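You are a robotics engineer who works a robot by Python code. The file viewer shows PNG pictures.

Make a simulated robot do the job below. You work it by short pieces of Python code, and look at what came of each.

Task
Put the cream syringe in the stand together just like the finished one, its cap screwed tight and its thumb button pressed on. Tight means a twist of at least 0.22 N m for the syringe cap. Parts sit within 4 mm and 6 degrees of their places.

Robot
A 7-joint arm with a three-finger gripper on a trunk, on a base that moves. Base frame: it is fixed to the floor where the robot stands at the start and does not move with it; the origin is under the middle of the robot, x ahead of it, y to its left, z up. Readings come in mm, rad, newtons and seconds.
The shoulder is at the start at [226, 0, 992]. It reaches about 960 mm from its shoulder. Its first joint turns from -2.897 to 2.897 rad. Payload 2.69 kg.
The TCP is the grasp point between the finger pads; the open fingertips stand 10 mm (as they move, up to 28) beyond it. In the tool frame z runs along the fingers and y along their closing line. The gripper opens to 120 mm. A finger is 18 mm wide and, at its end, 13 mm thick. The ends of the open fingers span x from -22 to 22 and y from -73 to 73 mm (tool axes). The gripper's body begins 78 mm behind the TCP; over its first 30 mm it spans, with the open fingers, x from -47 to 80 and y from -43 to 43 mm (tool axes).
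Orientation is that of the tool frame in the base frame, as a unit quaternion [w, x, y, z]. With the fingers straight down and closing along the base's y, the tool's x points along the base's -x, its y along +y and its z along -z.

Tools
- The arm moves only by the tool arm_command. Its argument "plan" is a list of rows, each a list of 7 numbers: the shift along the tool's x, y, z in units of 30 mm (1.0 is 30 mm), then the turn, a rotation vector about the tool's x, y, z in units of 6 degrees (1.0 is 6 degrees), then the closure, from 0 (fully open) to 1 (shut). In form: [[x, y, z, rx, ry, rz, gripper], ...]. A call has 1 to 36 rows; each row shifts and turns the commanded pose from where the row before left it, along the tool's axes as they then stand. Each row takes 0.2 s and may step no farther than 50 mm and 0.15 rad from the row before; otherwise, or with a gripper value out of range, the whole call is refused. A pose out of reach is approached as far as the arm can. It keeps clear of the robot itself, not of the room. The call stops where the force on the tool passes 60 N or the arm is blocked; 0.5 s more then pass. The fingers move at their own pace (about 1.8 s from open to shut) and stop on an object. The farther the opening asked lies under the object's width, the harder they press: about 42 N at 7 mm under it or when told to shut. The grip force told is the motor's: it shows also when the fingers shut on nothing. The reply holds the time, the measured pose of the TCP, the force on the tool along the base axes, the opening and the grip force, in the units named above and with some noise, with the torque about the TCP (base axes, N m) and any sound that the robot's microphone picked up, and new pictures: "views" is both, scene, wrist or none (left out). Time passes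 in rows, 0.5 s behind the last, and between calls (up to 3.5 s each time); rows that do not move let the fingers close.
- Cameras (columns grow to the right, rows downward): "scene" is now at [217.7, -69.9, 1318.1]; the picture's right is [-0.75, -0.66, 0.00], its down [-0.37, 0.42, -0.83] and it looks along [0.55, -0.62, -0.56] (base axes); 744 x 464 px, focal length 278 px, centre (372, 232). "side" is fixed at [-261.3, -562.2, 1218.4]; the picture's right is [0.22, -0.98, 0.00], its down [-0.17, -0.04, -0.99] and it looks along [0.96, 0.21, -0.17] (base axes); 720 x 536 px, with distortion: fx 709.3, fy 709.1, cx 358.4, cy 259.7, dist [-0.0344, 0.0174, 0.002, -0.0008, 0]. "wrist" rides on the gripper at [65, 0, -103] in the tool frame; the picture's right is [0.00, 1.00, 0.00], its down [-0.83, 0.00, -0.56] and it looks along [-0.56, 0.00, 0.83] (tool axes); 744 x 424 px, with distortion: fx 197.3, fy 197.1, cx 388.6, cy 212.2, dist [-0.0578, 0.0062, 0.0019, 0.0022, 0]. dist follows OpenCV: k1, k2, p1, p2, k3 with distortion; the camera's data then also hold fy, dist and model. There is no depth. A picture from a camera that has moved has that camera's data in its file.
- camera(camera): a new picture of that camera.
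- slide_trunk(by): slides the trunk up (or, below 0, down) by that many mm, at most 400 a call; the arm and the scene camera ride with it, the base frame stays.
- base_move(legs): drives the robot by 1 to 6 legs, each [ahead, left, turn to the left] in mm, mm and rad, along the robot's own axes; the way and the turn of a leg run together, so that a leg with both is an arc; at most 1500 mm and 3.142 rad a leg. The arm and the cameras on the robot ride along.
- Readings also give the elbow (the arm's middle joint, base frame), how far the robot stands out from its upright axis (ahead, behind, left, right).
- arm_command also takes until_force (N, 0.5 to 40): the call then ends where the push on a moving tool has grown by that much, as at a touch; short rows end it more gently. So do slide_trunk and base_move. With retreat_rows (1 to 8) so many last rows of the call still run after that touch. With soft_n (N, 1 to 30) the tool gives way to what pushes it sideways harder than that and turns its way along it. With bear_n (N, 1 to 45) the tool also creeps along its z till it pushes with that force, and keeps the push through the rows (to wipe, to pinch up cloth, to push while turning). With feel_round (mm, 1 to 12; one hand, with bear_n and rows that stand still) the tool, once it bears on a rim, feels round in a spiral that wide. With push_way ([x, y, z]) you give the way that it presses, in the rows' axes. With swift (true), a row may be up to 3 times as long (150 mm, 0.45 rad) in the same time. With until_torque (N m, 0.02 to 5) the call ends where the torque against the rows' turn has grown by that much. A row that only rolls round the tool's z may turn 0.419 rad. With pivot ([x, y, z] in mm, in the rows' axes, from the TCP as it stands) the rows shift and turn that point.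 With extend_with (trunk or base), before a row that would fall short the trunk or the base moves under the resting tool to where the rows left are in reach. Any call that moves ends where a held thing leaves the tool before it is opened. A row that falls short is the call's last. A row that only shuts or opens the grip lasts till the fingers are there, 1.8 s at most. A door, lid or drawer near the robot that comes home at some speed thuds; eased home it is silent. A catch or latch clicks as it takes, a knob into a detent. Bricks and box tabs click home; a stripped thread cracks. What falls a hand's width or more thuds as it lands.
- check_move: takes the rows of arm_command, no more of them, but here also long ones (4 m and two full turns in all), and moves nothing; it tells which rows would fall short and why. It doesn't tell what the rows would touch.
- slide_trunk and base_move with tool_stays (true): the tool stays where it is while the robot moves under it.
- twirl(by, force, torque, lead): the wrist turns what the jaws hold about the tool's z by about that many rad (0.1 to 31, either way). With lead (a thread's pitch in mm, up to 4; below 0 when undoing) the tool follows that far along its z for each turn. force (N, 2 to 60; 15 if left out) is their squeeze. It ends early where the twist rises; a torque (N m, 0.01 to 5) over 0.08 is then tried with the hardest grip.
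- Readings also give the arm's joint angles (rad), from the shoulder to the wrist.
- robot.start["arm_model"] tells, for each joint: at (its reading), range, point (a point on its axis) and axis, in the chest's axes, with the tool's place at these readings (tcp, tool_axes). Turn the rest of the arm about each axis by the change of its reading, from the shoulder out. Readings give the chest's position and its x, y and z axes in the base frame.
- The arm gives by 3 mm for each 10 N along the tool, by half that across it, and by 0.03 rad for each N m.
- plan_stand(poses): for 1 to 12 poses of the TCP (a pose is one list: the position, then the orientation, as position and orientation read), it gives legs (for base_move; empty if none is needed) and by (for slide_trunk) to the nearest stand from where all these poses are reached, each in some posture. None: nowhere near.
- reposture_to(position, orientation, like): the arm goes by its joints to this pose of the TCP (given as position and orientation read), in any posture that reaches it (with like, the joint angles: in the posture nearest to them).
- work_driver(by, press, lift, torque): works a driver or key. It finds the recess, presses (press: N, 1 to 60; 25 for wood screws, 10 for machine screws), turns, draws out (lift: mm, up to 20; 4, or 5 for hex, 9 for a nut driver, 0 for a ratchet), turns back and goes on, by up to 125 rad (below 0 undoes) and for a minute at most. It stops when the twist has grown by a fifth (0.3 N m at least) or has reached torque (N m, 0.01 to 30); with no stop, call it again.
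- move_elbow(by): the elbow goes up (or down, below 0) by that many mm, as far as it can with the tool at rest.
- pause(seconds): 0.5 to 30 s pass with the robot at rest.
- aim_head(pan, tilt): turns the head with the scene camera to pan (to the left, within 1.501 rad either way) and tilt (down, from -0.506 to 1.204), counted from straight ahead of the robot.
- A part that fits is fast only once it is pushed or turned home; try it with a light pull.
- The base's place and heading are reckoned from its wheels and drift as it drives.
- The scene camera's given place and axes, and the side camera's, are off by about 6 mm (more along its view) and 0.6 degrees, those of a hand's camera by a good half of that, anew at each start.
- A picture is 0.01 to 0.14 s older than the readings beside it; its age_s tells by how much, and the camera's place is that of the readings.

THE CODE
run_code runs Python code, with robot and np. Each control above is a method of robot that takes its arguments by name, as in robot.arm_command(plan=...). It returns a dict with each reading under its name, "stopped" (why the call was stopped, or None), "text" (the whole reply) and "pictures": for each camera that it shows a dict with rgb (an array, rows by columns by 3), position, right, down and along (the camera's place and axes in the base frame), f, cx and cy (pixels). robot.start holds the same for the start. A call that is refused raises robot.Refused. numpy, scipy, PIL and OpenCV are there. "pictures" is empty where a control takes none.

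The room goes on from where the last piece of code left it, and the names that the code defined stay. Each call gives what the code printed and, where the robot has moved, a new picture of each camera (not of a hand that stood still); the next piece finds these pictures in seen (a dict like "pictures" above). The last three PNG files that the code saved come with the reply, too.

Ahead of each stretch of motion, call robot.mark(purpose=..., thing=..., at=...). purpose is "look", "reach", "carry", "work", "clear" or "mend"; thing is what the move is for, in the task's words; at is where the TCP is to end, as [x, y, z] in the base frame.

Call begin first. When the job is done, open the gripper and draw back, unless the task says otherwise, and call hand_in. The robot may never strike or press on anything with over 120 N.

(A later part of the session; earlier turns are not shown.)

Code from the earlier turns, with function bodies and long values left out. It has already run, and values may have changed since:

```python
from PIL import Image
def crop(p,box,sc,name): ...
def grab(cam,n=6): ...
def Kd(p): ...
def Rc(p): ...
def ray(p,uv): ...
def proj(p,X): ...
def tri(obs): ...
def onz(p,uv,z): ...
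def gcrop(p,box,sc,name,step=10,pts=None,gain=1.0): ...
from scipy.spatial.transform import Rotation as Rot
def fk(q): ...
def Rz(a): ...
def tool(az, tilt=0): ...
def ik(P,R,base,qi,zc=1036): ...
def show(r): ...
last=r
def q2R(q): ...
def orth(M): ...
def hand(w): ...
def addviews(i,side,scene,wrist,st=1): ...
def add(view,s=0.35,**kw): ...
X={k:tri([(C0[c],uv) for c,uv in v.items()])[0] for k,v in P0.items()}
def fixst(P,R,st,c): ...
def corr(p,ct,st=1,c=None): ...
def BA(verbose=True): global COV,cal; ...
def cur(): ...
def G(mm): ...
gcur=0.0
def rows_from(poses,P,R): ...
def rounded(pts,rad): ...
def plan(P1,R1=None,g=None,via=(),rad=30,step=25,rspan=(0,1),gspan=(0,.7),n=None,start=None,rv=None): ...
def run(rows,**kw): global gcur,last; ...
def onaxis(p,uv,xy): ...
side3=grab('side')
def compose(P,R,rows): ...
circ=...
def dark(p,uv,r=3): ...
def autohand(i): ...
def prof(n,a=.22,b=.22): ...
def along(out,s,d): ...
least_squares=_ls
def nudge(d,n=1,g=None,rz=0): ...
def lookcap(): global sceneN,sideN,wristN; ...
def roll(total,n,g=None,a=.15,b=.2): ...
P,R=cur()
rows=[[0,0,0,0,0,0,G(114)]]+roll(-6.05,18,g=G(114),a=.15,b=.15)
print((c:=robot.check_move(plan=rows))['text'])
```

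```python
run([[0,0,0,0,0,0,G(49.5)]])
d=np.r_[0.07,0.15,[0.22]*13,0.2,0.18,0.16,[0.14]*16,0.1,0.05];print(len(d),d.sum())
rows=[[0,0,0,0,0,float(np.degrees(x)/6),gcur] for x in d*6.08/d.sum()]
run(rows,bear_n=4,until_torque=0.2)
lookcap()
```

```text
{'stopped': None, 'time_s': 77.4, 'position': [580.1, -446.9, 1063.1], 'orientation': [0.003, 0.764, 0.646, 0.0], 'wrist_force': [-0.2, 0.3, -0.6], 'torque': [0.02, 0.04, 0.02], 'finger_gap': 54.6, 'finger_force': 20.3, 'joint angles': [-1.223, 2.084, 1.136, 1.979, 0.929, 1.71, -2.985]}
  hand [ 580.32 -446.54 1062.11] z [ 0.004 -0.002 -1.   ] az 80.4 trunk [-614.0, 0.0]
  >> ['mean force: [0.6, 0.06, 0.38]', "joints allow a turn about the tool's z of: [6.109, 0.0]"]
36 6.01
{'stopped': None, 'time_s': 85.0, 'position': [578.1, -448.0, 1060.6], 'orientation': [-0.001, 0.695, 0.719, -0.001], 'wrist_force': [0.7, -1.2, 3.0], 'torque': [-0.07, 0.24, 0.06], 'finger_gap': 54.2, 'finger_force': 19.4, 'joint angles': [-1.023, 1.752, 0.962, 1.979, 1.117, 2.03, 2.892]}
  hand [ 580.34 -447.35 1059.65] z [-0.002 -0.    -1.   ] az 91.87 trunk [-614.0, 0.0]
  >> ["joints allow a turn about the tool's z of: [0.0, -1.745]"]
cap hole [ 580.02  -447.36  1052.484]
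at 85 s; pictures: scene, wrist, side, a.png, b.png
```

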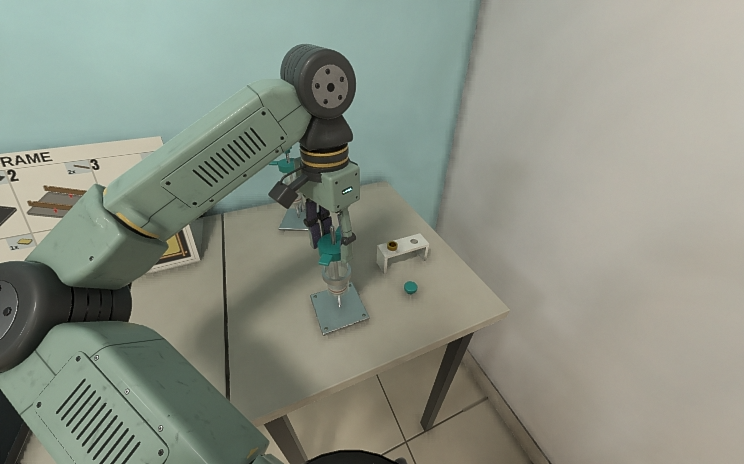

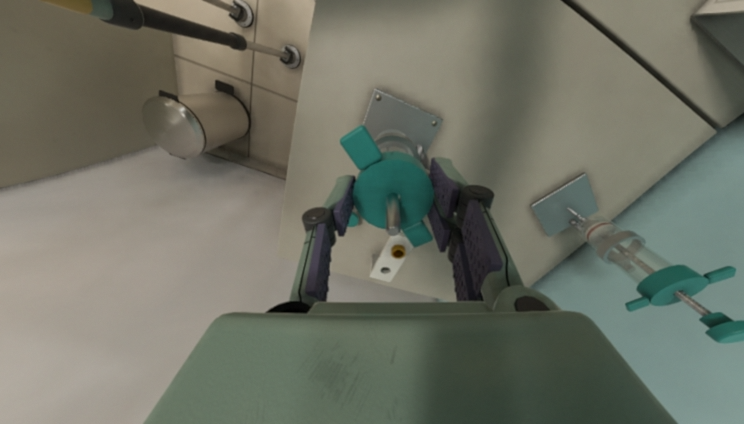

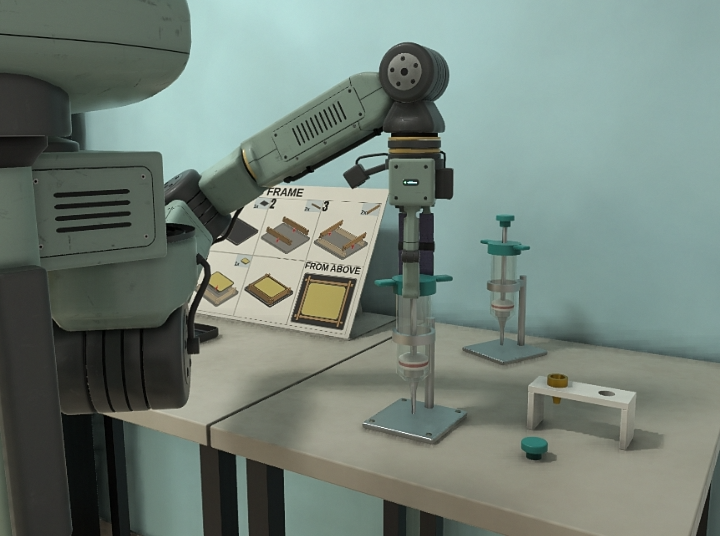

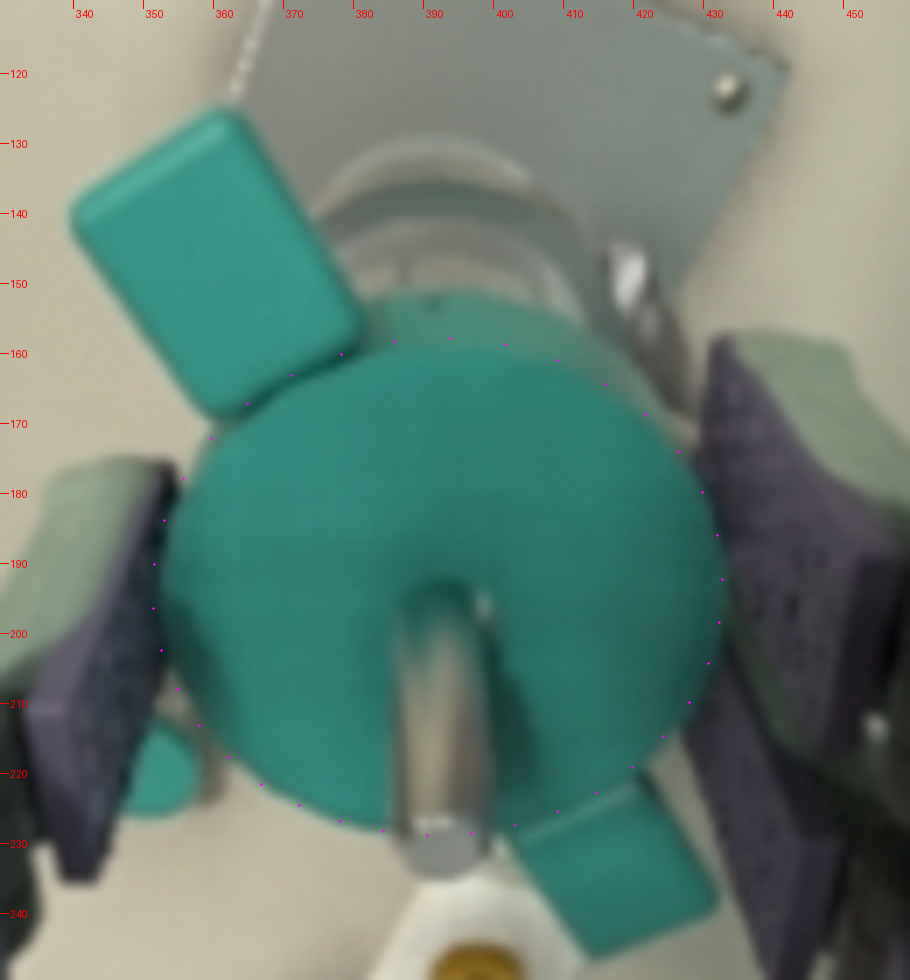

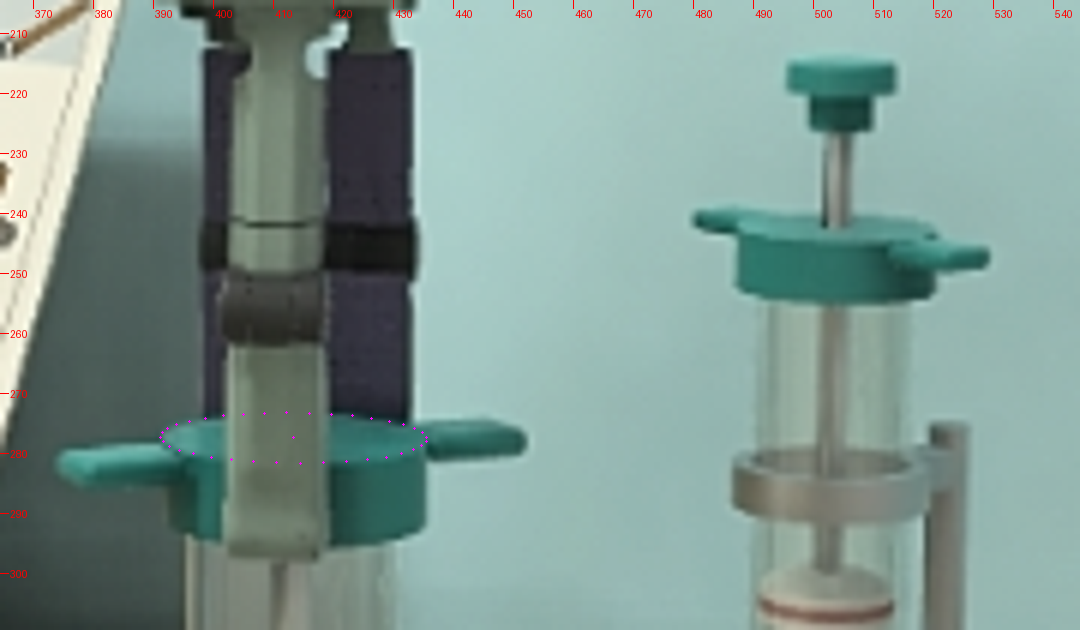

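```python
rows=[[0,0,0,0,0,0,G(114)]]+roll(-np.radians(205),12,g=G(114),a=.2,b=.2)
rows[1][:3]=nudge([0,0,1.5])[0][:3]
run(rows)
P,R=cur()
assert np.linalg.norm(P[:2]-[580.2,-447.3])<2.2
run([[0,0,0,0,0,0,G(49.5)]])
P,R=cur();cap_h=np.array([0,-0.3,P[2]-1052.4])
rows=[[0,0,0,0,0,float(np.degrees(x)/6),gcur] for x in [0.04]+[0.08]*35]
run(rows,bear_n=3,until_torque=0.28)
lookcap()
```

```text
{'stopped': None, 'time_s': 88.9, 'position': [578.8, -447.2, 1060.2], 'orientation': [-0.001, 0.854, -0.521, -0.001], 'wrist_force': [-0.1, -0.1, -0.2], 'torque': [-0.01, -0.01, -0.03], 'finger_gap': 113.5, 'finger_force': 0.0, 'joint angles': [-1.183, 2.012, 1.11, 1.981, 0.97, 1.772, -0.531]}
  hand [ 577.96 -447.5  1060.52] z [-0.001  0.001 -1.   ] az -62.84 trunk [-614.0, -1.0]
  >> ["joints allow a turn about the tool's z of: [3.665, -0.349]"]
Traceback (most recent call last):
  File "code35", line 6, in <module>
    assert np.linalg.norm(P[:2]-[580.2,-447.3])<2.2
           ^^^^^^^^^^^^^^^^^^^^^^^^^^^^^^^^^^^^^^^^
AssertionError
at 89 s; pictures: scene, wrist, side
```

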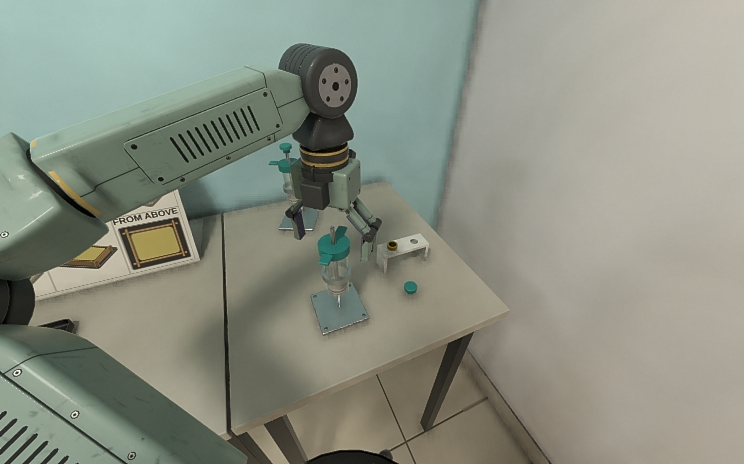

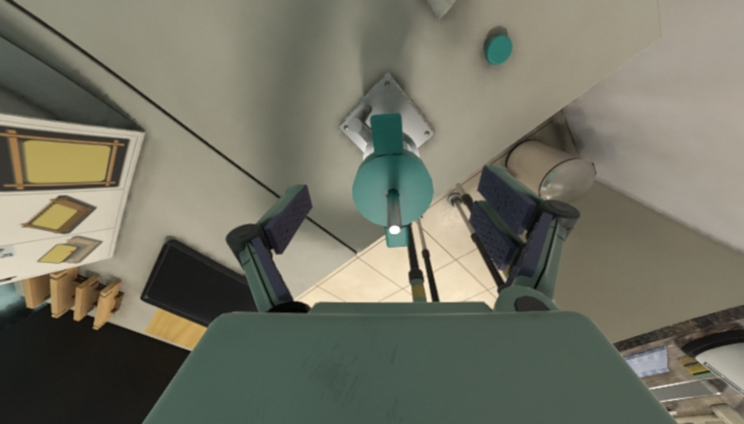

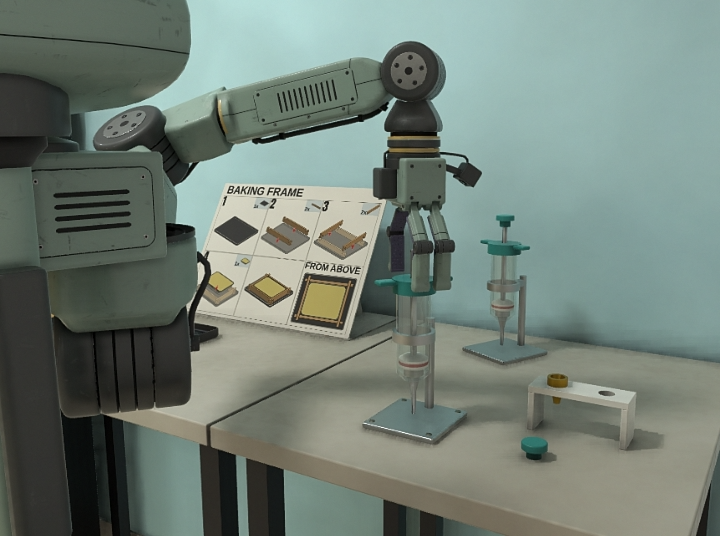

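```python
wrist15=grab('wrist')
run([[0,0,0,0,0,0,G(49.5)]])
P,R=cur();cap_h=np.array([0,-0.3,P[2]-1052.4])
rows=[[0,0,0,0,0,float(np.degrees(x)/6),gcur] for x in [0.04]+[0.08]*35]
run(rows,bear_n=3,until_torque=0.28)
lookcap()
```

```text
{'stopped': None, 'time_s': 90.4, 'position': [579.0, -447.4, 1060.1], 'orientation': [0.0, 0.854, -0.521, -0.001], 'wrist_force': [0.4, -0.3, -0.2], 'torque': [0.0, 0.0, -0.06], 'finger_gap': 54.7, 'finger_force': 23.2, 'joint angles': [-1.183, 2.012, 1.11, 1.981, 0.97, 1.772, -0.531]}
  hand [ 579.27 -448.52 1058.75] z [-0.001 -0.002 -1.   ] az -62.85 trunk [-614.0, -1.0]
  >> ['mean force: [-0.22, -0.09, -0.23]', "joints allow a turn about the tool's z of: [3.665, -0.349]"]
{'stopped': 'stopped in row 10: the torque grew by the amount asked; the commanded pose is now the measured one', 'time_s': 93.3, 'position': [581.2, -446.2, 1059.3], 'orientation': [-0.003, -0.618, 0.786, 0.0], 'wrist_force': [0.6, -0.3, -0.5], 'torque': [0.05, 0.06, -0.27], 'finger_gap': 54.7, 'finger_force': 23.9, 'joint angles': [-1.107, 1.874, 1.038, 1.979, 1.051, 1.901, 0.101]}
  hand [ 578.22 -447.37 1058.83] z [-0.004 -0.004 -1.   ] az -103.7 trunk [-614.0, -1.0]
  >> ["joints allow a turn about the tool's z of: [2.967, -1.047]", 'stopped in row 10: the torque grew by the amount asked; the commanded pose is now the measured one']
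cap hole [ 578.48  -447.468 1052.478]
at 93 s; pictures: scene, wrist, side, a.png, b.png
```

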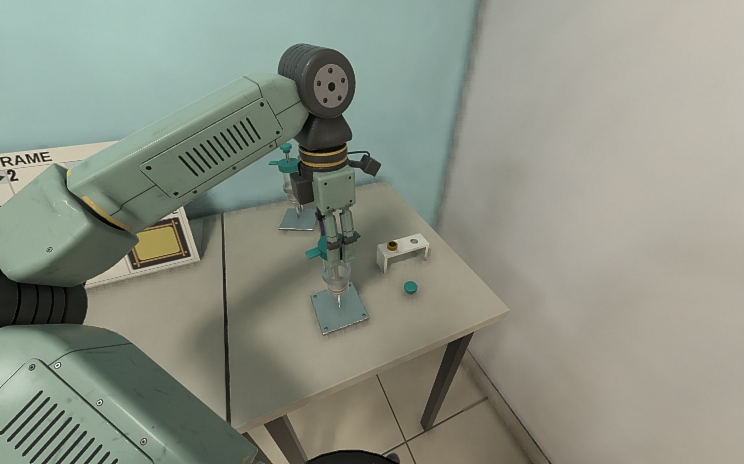

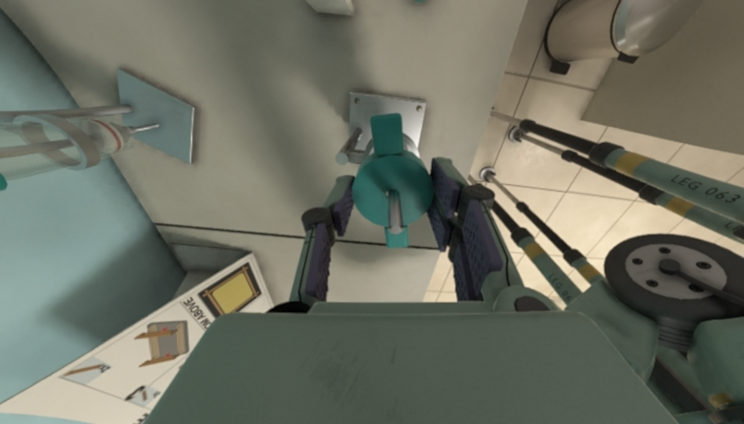

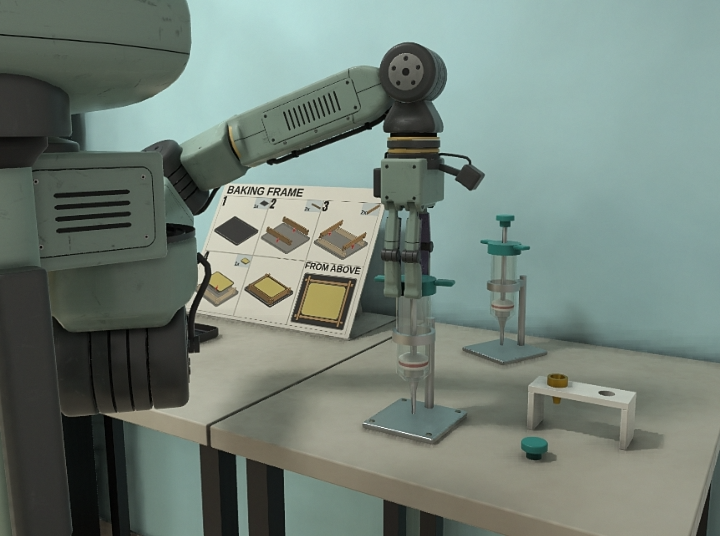

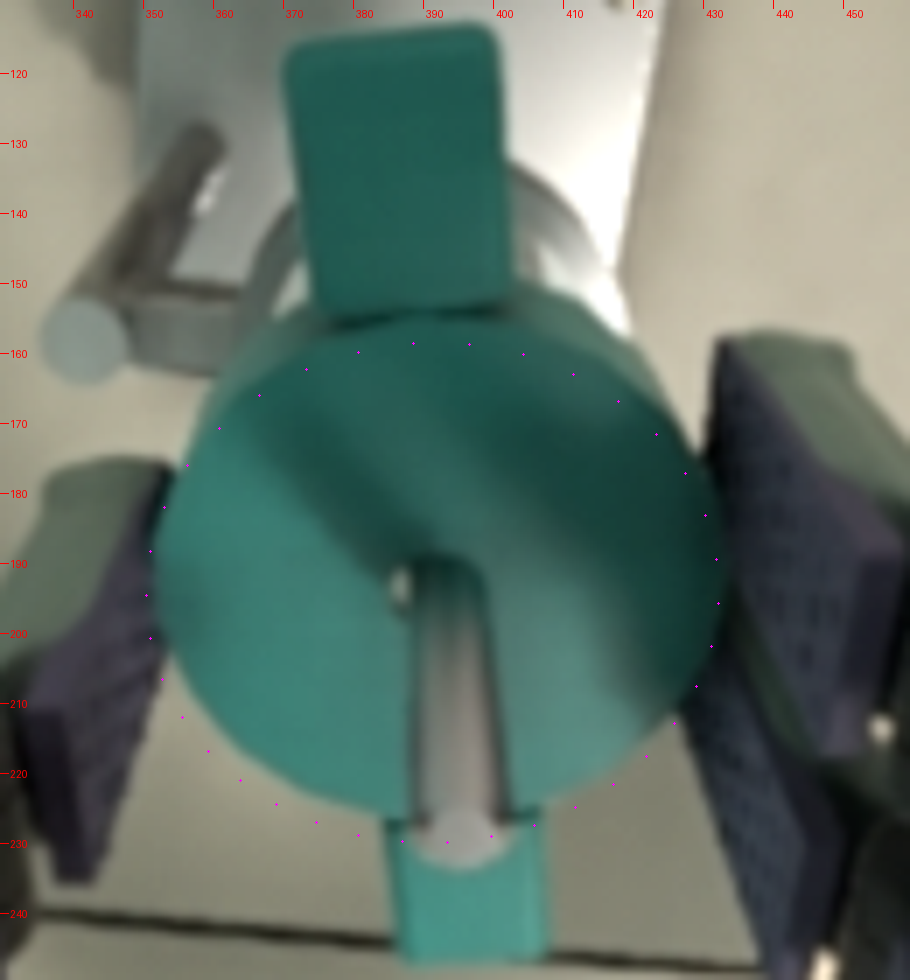

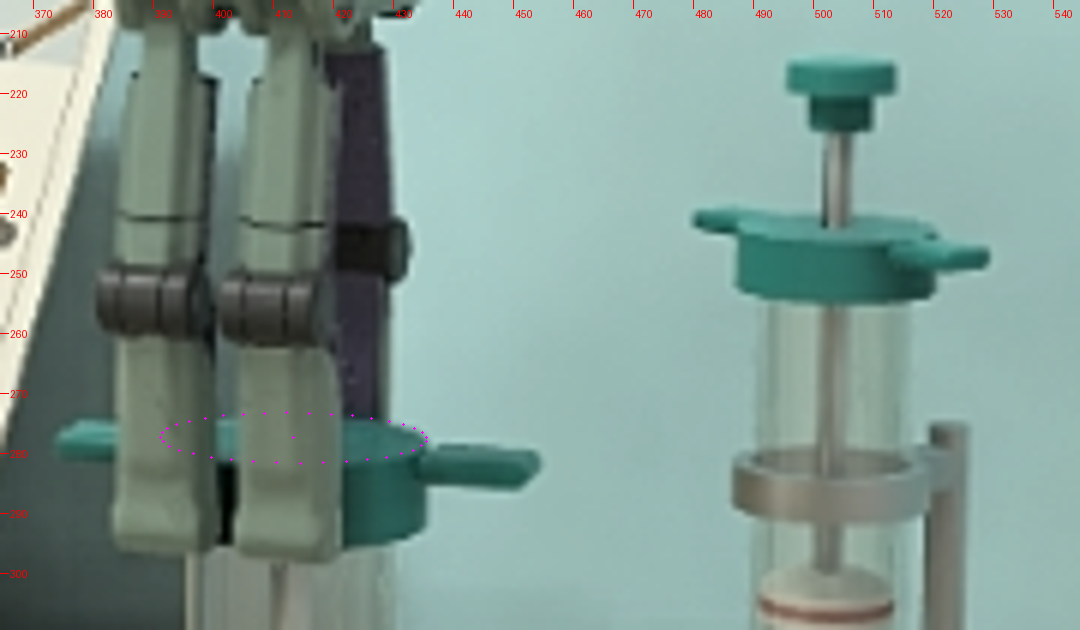

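```python
run([[0,0,0,0,0,float(np.degrees(0.011)/6),gcur]]*2)
```

```text
{'stopped': None, 'time_s': 94.4, 'position': [581.2, -446.2, 1059.3], 'orientation': [-0.001, -0.614, 0.789, 0.0], 'wrist_force': [-1.5, 1.2, -2.7], 'torque': [0.0, -0.04, 0.29], 'finger_gap': 54.7, 'finger_force': 23.4, 'joint angles': [-1.14, 1.929, 1.066, 1.979, 1.021, 1.847, 0.145]}
  hand [ 578.29 -447.32 1059.34] z [-0.001 -0.003 -1.   ] az -104.39 trunk [-614.0, -1.0]
  >> ["joints allow a turn about the tool's z of: [2.793, -0.873]"]
at 94 s; pictures: scene, wrist, side
```

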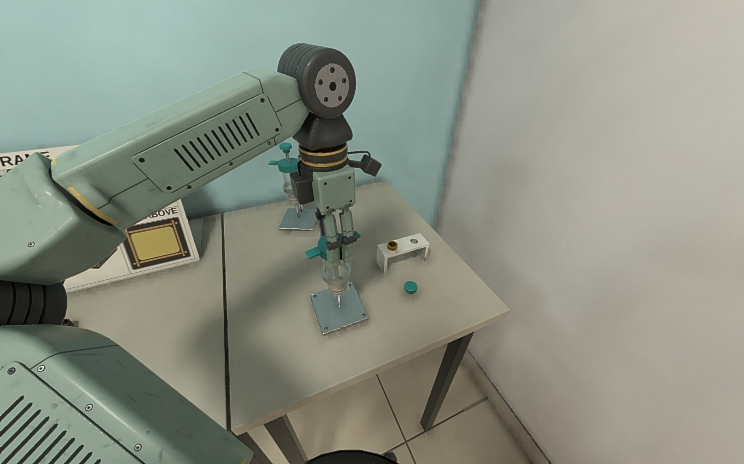

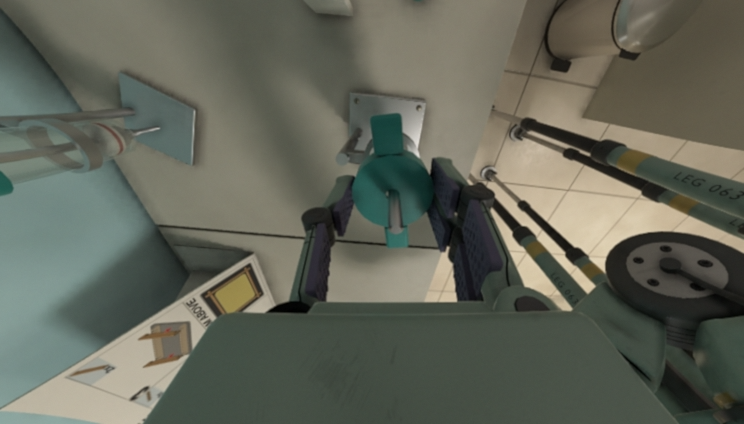

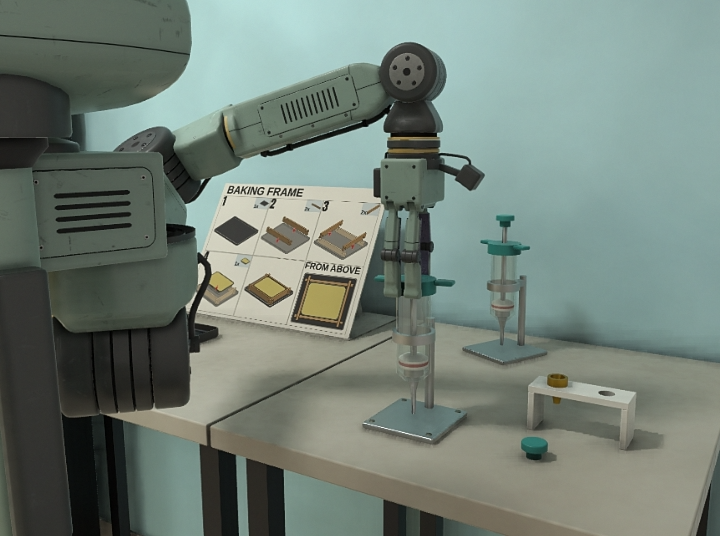

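```python
run([[0,0,0,0,0,float(np.degrees(0.006)/6),gcur]])
side16=grab('side'); scene16=grab('scene'); wrist16=grab('wrist')
gcrop(side16,(340,230,480,450),4.5,'a.png',gain=1.2)
```

```text
{'stopped': None, 'time_s': 94.7, 'position': [581.2, -446.2, 1059.3], 'orientation': [-0.001, -0.614, 0.789, -0.001], 'wrist_force': [-2.1, 0.1, -3.3], 'torque': [-0.02, -0.12, 0.3], 'finger_gap': 54.7, 'finger_force': 24.0, 'joint angles': [-1.14, 1.929, 1.066, 1.981, 1.021, 1.848, 0.145]}
  hand [ 578.27 -447.33 1059.35] z [-0.001 -0.003 -1.   ] az -104.41 trunk [-614.0, -1.0]
  >> ["joints allow a turn about the tool's z of: [2.793, -0.873]"]
at 95 s; pictures: scene, wrist, side, a.png
```

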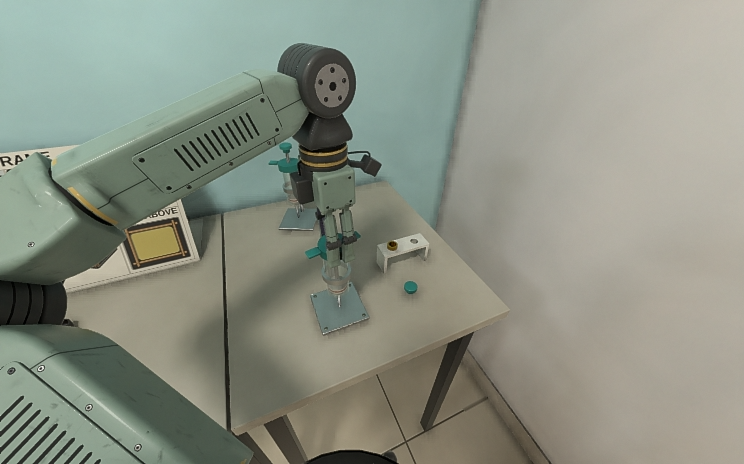

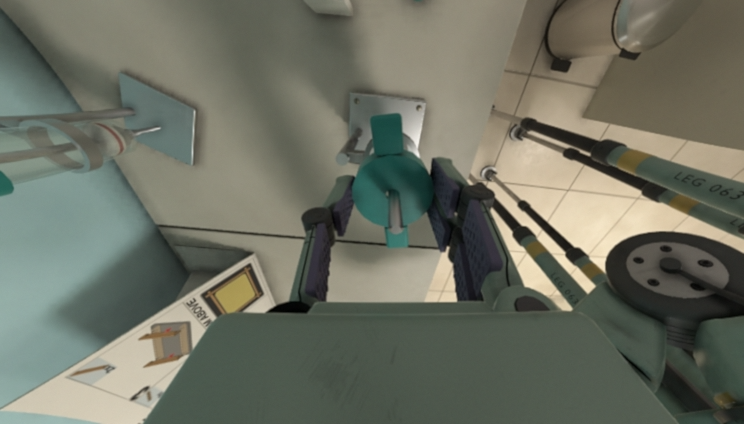

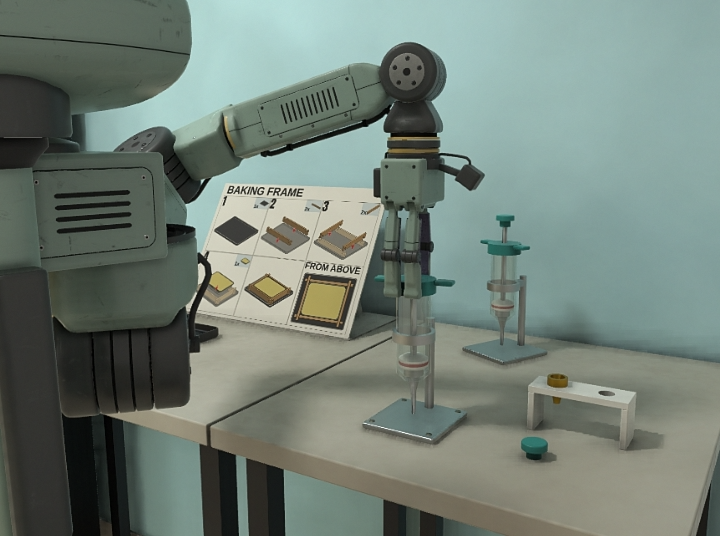

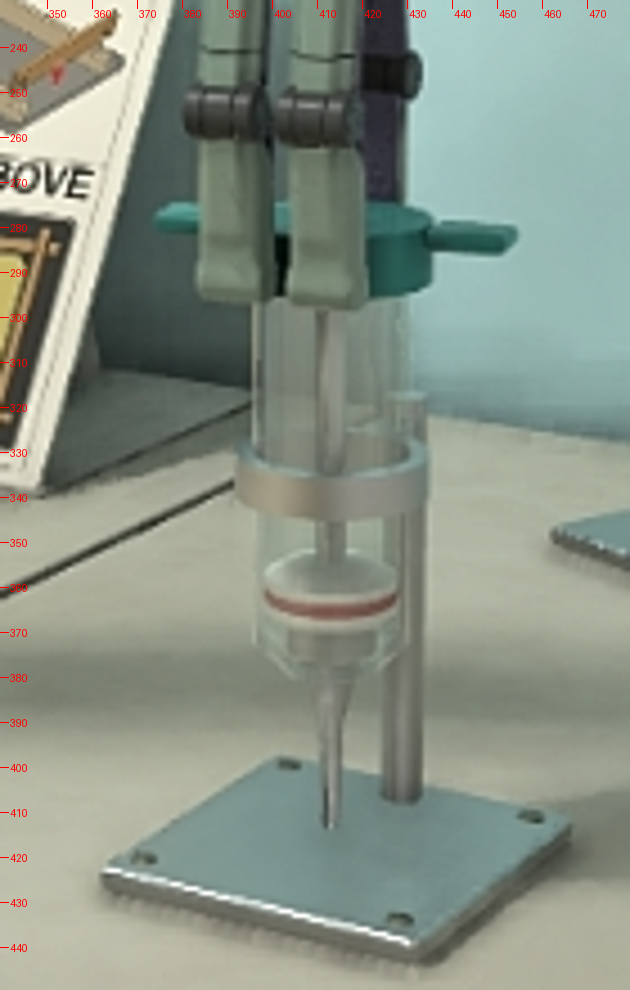

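```python
r=robot.pause(seconds=0.5);show(r);P,R=cur();print(P,np.degrees(np.arctan2(R[1,0],R[0,0])))
```

```text
{'stopped': None, 'time_s': 95.2, 'position': [581.1, -446.2, 1059.3], 'orientation': [-0.001, -0.614, 0.789, -0.001], 'wrist_force': [-2.4, 0.3, -2.8], 'torque': [-0.03, -0.12, 0.34], 'finger_gap': 54.7, 'finger_force': 23.2, 'joint angles': [-1.14, 1.929, 1.066, 1.981, 1.021, 1.848, 0.145]}
[ 578.317 -447.325 1059.354] -104.43155948959927
at 95 s; pictures: scene, wrist, side
```

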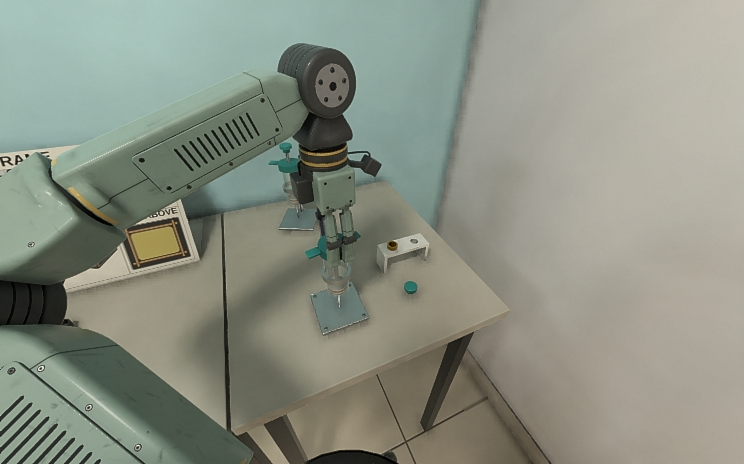

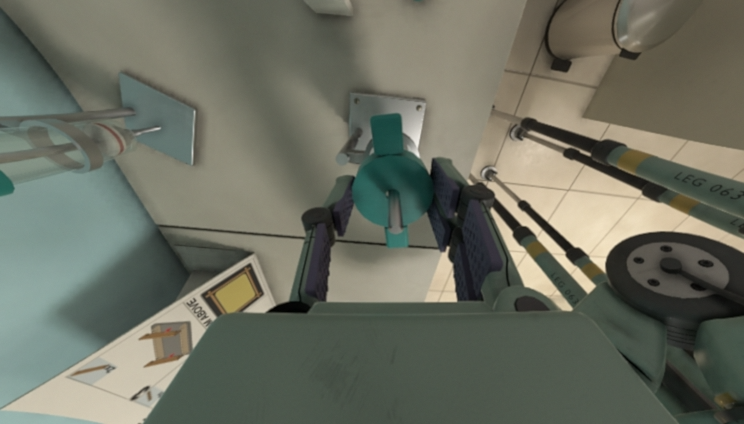

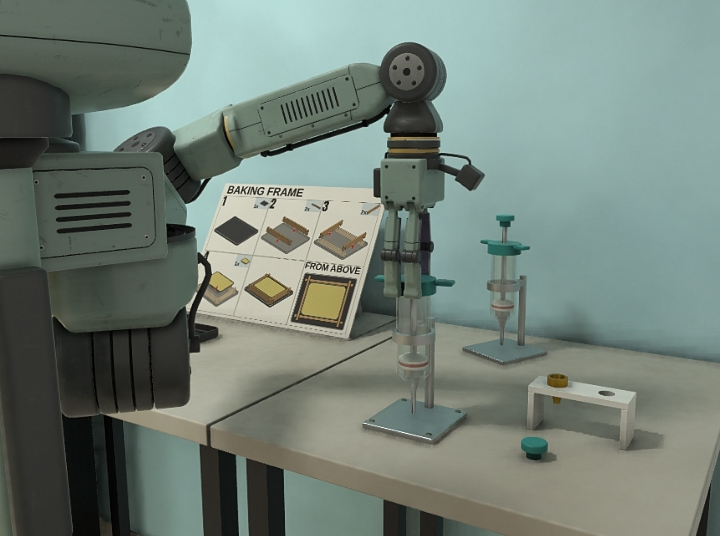

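```python
def world(q,base=base,zc=1036):
    Rb=Rz(base[2]);c=np.array([base[0],base[1],0])+Rb@np.array([125.8,0,zc]);p,r,pts=fk(q)
    return Rb@p+c,Rb@r,pts@Rb.T+c
def clear(q,T=(579.5,-447.5,1088)):
    p,r,pts=world(q);a=pts[5];d=pts[4]-a;d/=np.linalg.norm(d);t=np.clip((np.array(T)-a)@d,0,360)
    return (a+t*d-T).round(),pts[3].round()
def ik2(P,R,q2,qi):
    def f(q):
        p,r,_=world(q);return np.r_[p-P,300*Rot.from_matrix(r.T@R).as_rotvec(),300*(q[1]-q2)]
    s=least_squares(f,qi);return s.x
qn=np.array(r['joint angles']);print(world(qn)[0],r['elbow'],clear(qn))
Bt=X['button'];print(Bt)
for z in (1040,985,925,892):
  for q2 in (1.75,1.85,1.95,2.05,2.13):
    q=ik2(np.r_[Bt[:2],z],tool(185),q2,qn+[.4,0,0,0,0,0,1]);print(z,q.round(2),clear(q))
print('nozzle pick',clear(np.array([-0.48, 1.777, 1.405, 1.557, 1.368, 1.728, 2.025])),onaxis(corr(side3,'side'),(440,238),(595,-480)))
gcrop(side3,(270,130,670,300),2.7,'a.png',gain=1.3,step=20)
```

```text
[ 581.336 -445.396 1059.721] [586.8, -102.8, 1176.6] (array([  7.,  55., 192.]), array([ 587., -103., 1178.]))
[ 511.626 -595.632  878.548]
1040 [-0.57  1.75  1.07  1.82  1.25  2.    1.02] (array([24., 36., 94.]), array([ 626., -291., 1117.]))
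1040 [-0.62  1.85  1.15  1.82  1.18  1.89  1.06] (array([ 15.,  37., 120.]), array([ 619., -274., 1149.]))
1040 [-0.66  1.95  1.22  1.82  1.1   1.79  1.11] (array([  3.,  34., 143.]), array([ 609., -260., 1181.]))
1040 [-0.7   2.05  1.28  1.82  1.03  1.7   1.16] (array([-10.,  26., 163.]), array([ 595., -250., 1211.]))
1040 [-0.72  2.13  1.34  1.82  0.97  1.63  1.21] (array([-21.,  17., 177.]), array([ 581., -243., 1234.]))
985 [-0.63  1.75  1.21  1.91  1.27  1.85  1.04] (array([12., 19., 80.]), array([ 630., -271., 1113.]))
985 [-0.67  1.85  1.27  1.91  1.2   1.75  1.07] (array([  4.,  17., 100.]), array([ 622., -260., 1145.]))
985 [-0.7   1.95  1.34  1.91  1.13  1.65  1.11] (array([ -6.,  12., 119.]), array([ 611., -251., 1177.]))
985 [-0.72  2.05  1.4   1.91  1.06  1.56  1.16] (array([-17.,   4., 134.]), array([ 597., -244., 1207.]))
985 [-0.73  2.13  1.45  1.91  1.    1.49  1.2 ] (array([-26.,  -5., 144.]), array([ 584., -241., 1231.]))
925 [-0.67  1.75  1.35  1.98  1.32  1.69  1.04] (array([ 4.,  5., 52.]), array([ 632., -259., 1108.]))
925 [-0.69  1.85  1.42  1.98  1.25  1.6   1.07] (array([-2.,  3., 68.]), array([ 624., -253., 1140.]))
925 [-0.7   1.95  1.48  1.98  1.19  1.5   1.11] (array([-10.,  -2.,  83.]), array([ 613., -249., 1172.]))
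925 [-0.71  2.05  1.54  1.98  1.12  1.41  1.15] (array([-20., -10.,  96.]), array([ 599., -247., 1203.]))
925 [-0.71  2.13  1.59  1.98  1.06  1.34  1.19] (array([-28., -17., 105.]), array([ 586., -248., 1226.]))
892 [-0.68  1.75  1.44  2.01  1.35  1.61  1.05] (array([ 2.,  1., 33.]), array([ 633., -256., 1105.]))
892 [-0.69  1.85  1.5   2.01  1.29  1.51  1.07] (array([-3., -1., 48.]), array([ 625., -252., 1138.]))
892 [-0.7   1.95  1.56  2.01  1.22  1.42  1.1 ] (array([-11.,  -6.,  63.]), array([ 614., -251., 1170.]))
892 [-0.69  2.05  1.63  2.01  1.15  1.33  1.14] (array([-19., -13.,  75.]), array([ 600., -253., 1200.]))
892 [-0.69  2.13  1.68  2.01  1.09  1.25  1.18] (array([-27., -20.,  83.]), array([ 587., -255., 1224.]))
nozzle pick (array([48., -1., 54.]), array([ 618., -325., 1115.])) (-1.72, 1100.13)
at 95 s; pictures: a.png
```

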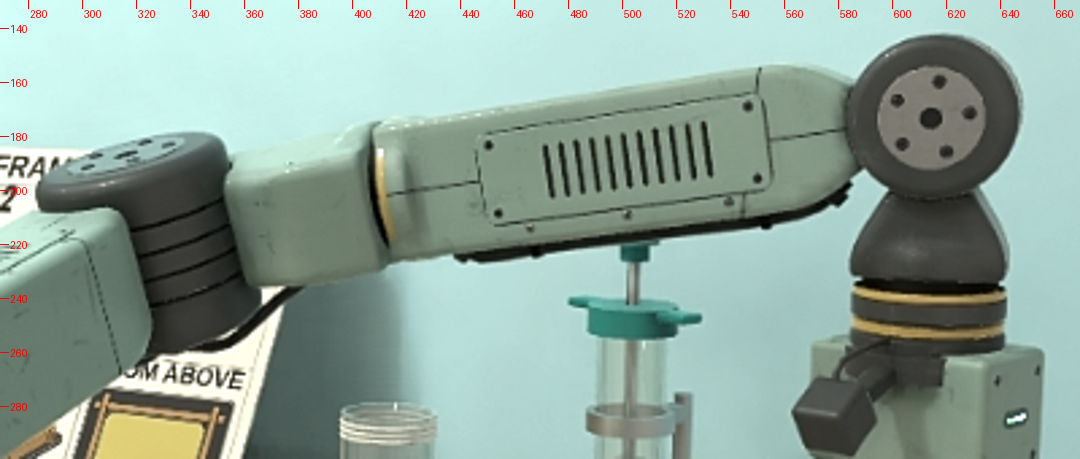

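```python
robot.mark(purpose="clear",thing="syringe cap",at=[579,-447,1095])
run([[0,0,0,0,0,0,G(76)]])
P,R=cur();CMD=(P,R)
mid=np.r_[Bt[:2]+[4,12],1050]
rows=plan(mid,tool(190),G(56),via=[P+[0,0,42],np.r_[Bt[:2]+[12,32],1101]],rad=[22,45],step=24,rspan=(.22,1),gspan=(.45,.95),start=CMD)
print(len(rows),(c:=robot.check_move(plan=rows))['text'])
hov=np.r_[Bt[:2],925]
if 'every row' in c['text']:
    robot.mark(purpose="reach",thing="thumb button",at=list(hov))
    run(rows)
    qa=np.array(last['joint angles']);qb=ik2(hov,tool(168),2.11,qa)
    for t in np.linspace(0,1,6):
        q=qa+(qb-qa)*t;print(world(q)[0].round(),clear(q)[0])
```

```text
{'stopped': None, 'time_s': 96.6, 'position': [580.5, -447.0, 1060.2], 'orientation': [-0.001, -0.61, 0.792, 0.0], 'wrist_force': [1.2, 0.0, -0.2], 'torque': [0.0, 0.03, 0.0], 'finger_gap': 75.9, 'finger_force': 0.0, 'joint angles': [-1.138, 1.929, 1.065, 1.977, 1.021, 1.85, 0.154]}
  hand [ 579.64 -447.72 1059.04] z [-0.003 -0.003 -1.   ] az -104.93 trunk [-614.0, -1.0]
  >> ['mean force: [-0.16, -0.22, -0.87]', "joints allow a turn about the tool's z of: [2.793, -0.873]"]
14 every row is in reach
{'stopped': None, 'time_s': 99.8, 'position': [515.0, -581.7, 1050.9], 'orientation': [0.001, -0.087, 0.996, 0.001], 'wrist_force': [0.5, -0.1, 0.1], 'torque': [0.0, 0.03, 0.02], 'finger_gap': 56.9, 'finger_force': 0.0, 'joint angles': [-0.677, 1.902, 1.148, 1.831, 1.126, 1.871, 1.011]}
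  hand [ 515.22 -581.82 1050.26] z [ 0.002  0.001 -1.   ] az -170.0 trunk [-614.0, -1.0]
  >> ["joints allow a turn about the tool's z of: [1.92, -4.014]"]
[ 518. -581. 1051.] [  9.  42. 140.]
[ 512. -590. 1026.] [ -0.  29. 138.]
[ 509. -596. 1001.] [ -9.  16. 133.]
[ 508. -599.  976.] [-16.   4. 125.]
[ 509. -599.  950.] [-22.  -7. 115.]
[ 512. -596.  925.] [-26. -15. 103.]
at 100 s; pictures: scene, wrist, side
```

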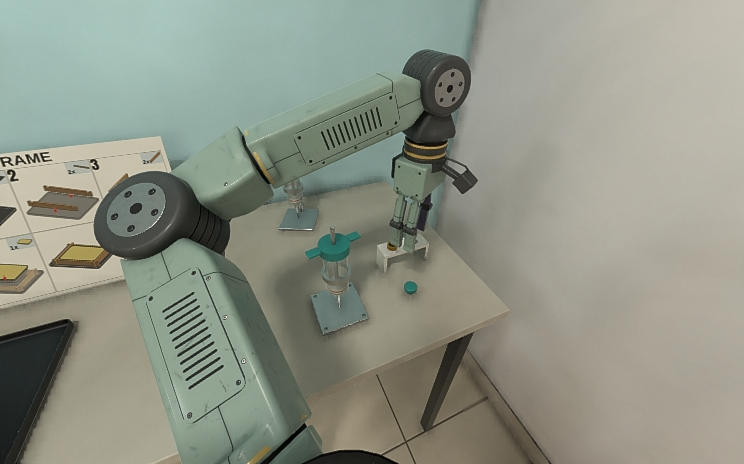

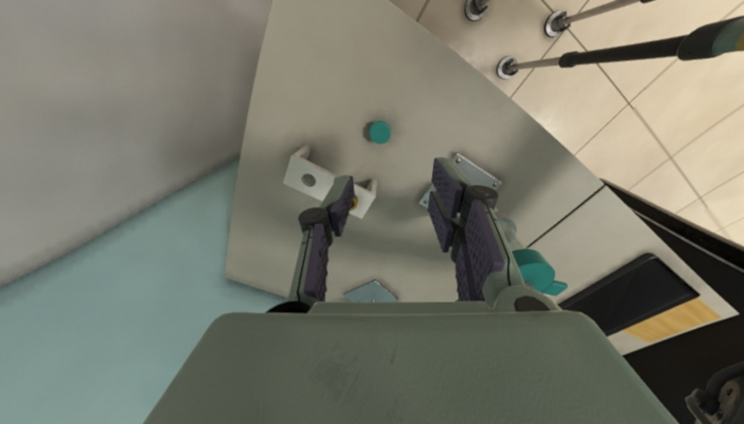

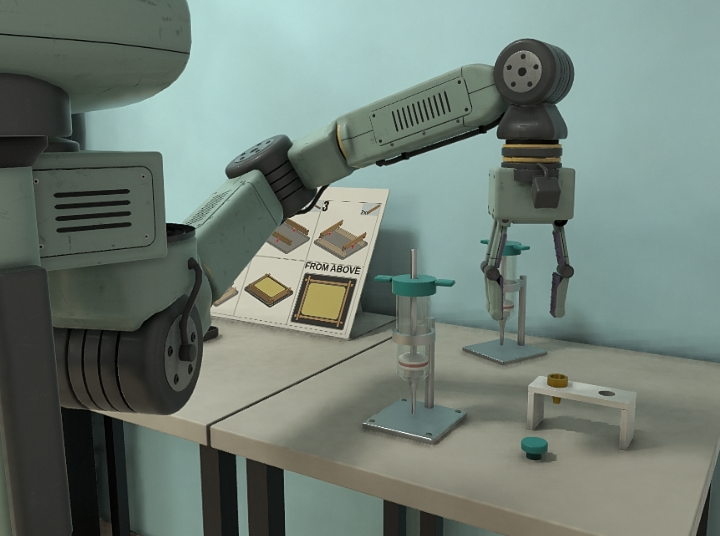

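```python
def R2q(R):
    q=Rot.from_matrix(R).as_quat();return [float(q[3]),*map(float,q[:3])]
last=r=robot.reposture_to(position=[float(v) for v in hov+[0,0,1]],orientation=R2q(tool(168)),like=[float(v) for v in qb]);print(r['text'])
print(clear(np.array(r['joint angles'])))
side17=grab('side'); scene17=grab('scene'); wrist17=grab('wrist');P,R=hand(wrist17);print(P,R[:,2])
gcrop(wrist17,(330,110,460,250),7,'a.png',gain=1.3,pts=proj(corr(wrist17,'wrist'),np.r_[circ(Bt,15,Bt[2]-1)]))
gcrop(side17,(330,130,660,470),3,'b.png',gain=1.2,step=20)
```

```text
time_s: 101.1
position: [511.0, -594.9, 926.3]
orientation: [-0.001, 0.103, 0.995, 0.001]
wrist_force: [0.7, -0.1, 0.5]
torque: [0.03, -0.03, -0.02]
finger_gap: 56.9
finger_force: 0.0
joint angles: [-0.712, 2.011, 1.513, 1.981, 1.141, 1.45, 1.429]
elbow: [603.3, -249.5, 1191.0]
trunk travel left (down, up): [-614.0, -1.0]
robot x, y, heading: [101.0, -87.0, -0.667]
stands out: [686.0, 306.0, 306.0, 306.0]
chest position: [198.4, -166.1, 1036.2]
chest axes: [[0.7885, -0.615, 0.0], [0.615, 0.7885, 0.0], [0.0, 0.0, 1.0]]
head pan, tilt: [-0.099, 0.679]
(array([-15.,  -7.,  92.]), array([ 605., -247., 1191.]))
[ 510.011 -594.806  925.352] [-0.002  0.003 -1.   ]
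at 101 s; pictures: scene, wrist, side, a.png, b.png
```

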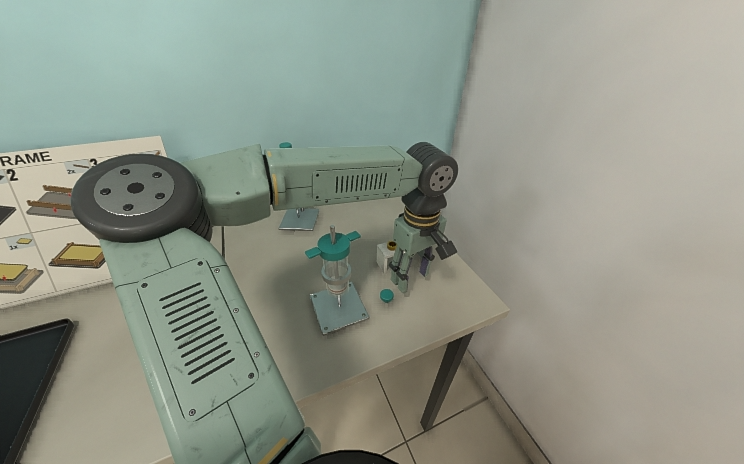

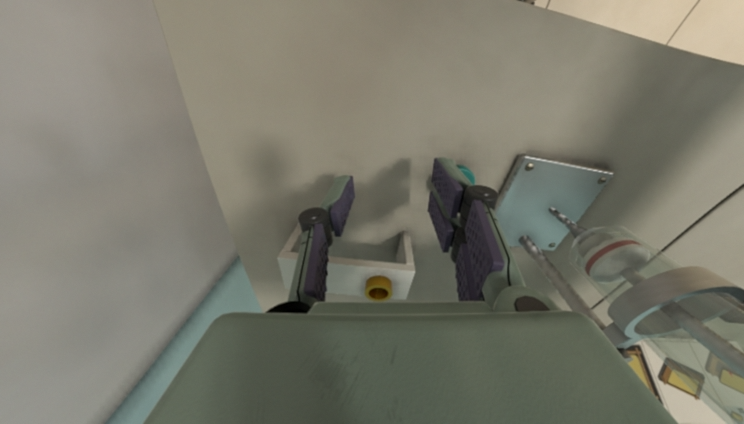

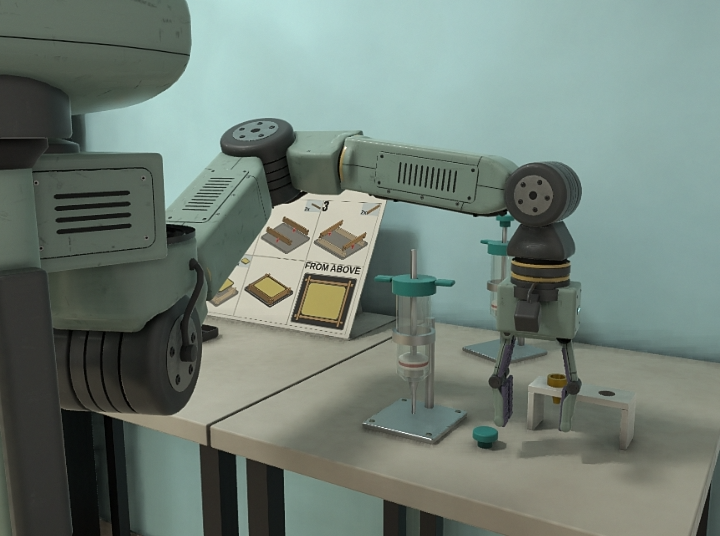

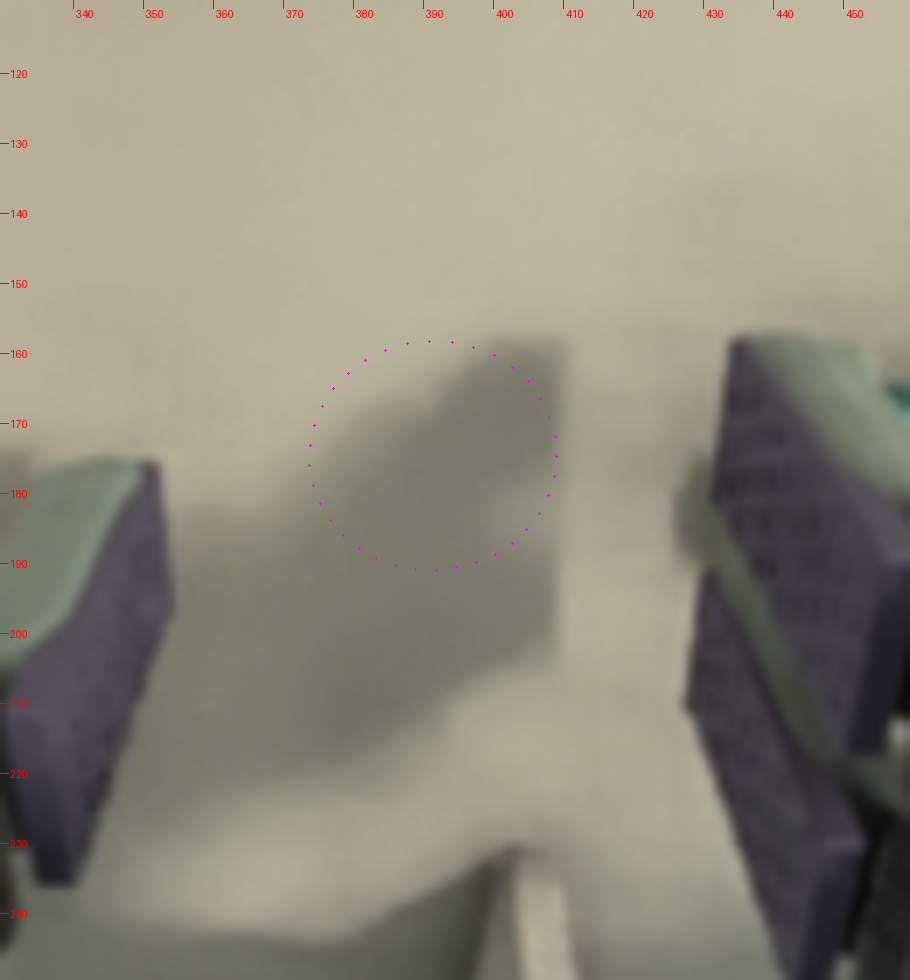

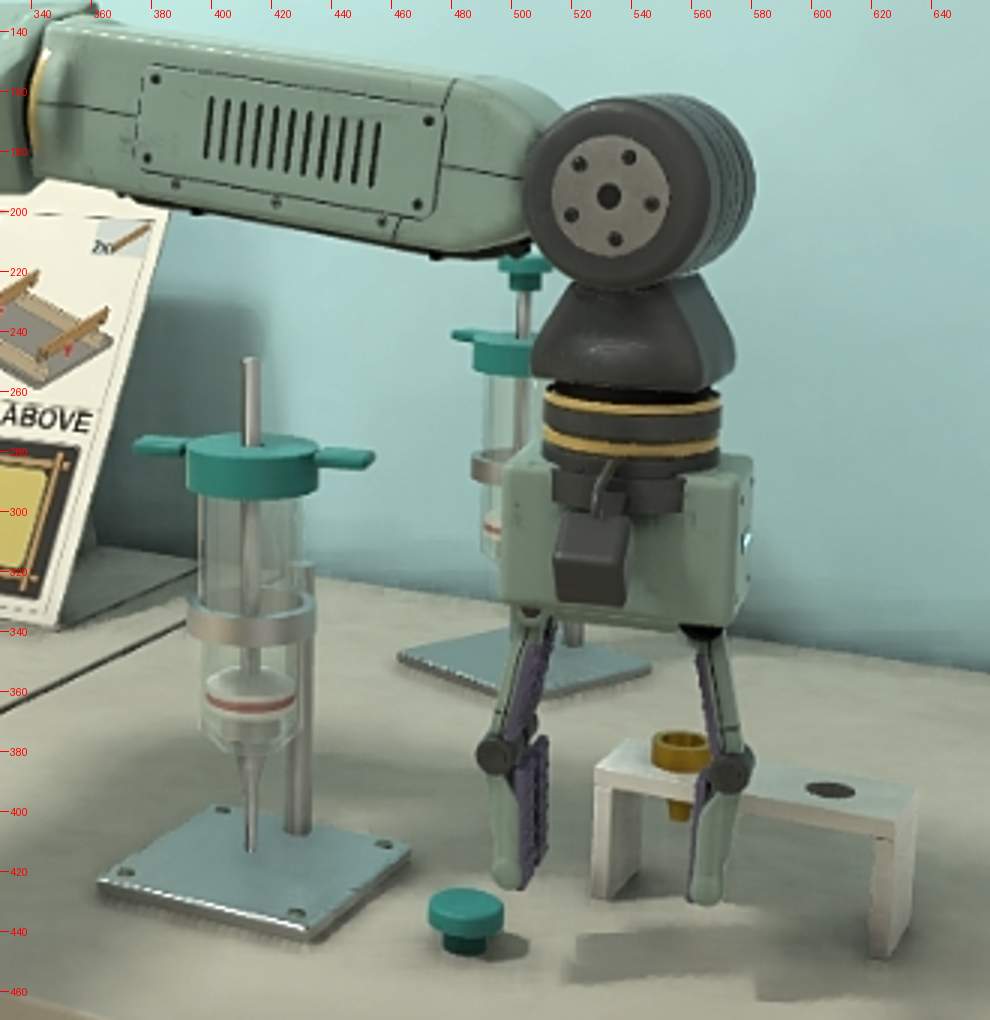

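```python
gcrop(side17,(450,400,520,460),14,'a.png',gain=1.2,step=5)
gcrop(scene17,(365,275,415,315),18,'b.png',gain=1.2,step=5)
d=np.abs(side17['rgb'].astype(int)-side16['rgb'].astype(int)).sum(2);Image.fromarray(np.clip(d*3,0,255).astype(np.uint8)).save('c.png')
print(tri([(corr(side17,'side'),(484.9,430.8)),(corr(scene17,'scene'),(386.3,294.3))]))
```

```text
(array([ 531.9, -539.7,  879. ]), [0.5, 0.5])
at 101 s; pictures: a.png, b.png, c.png
```

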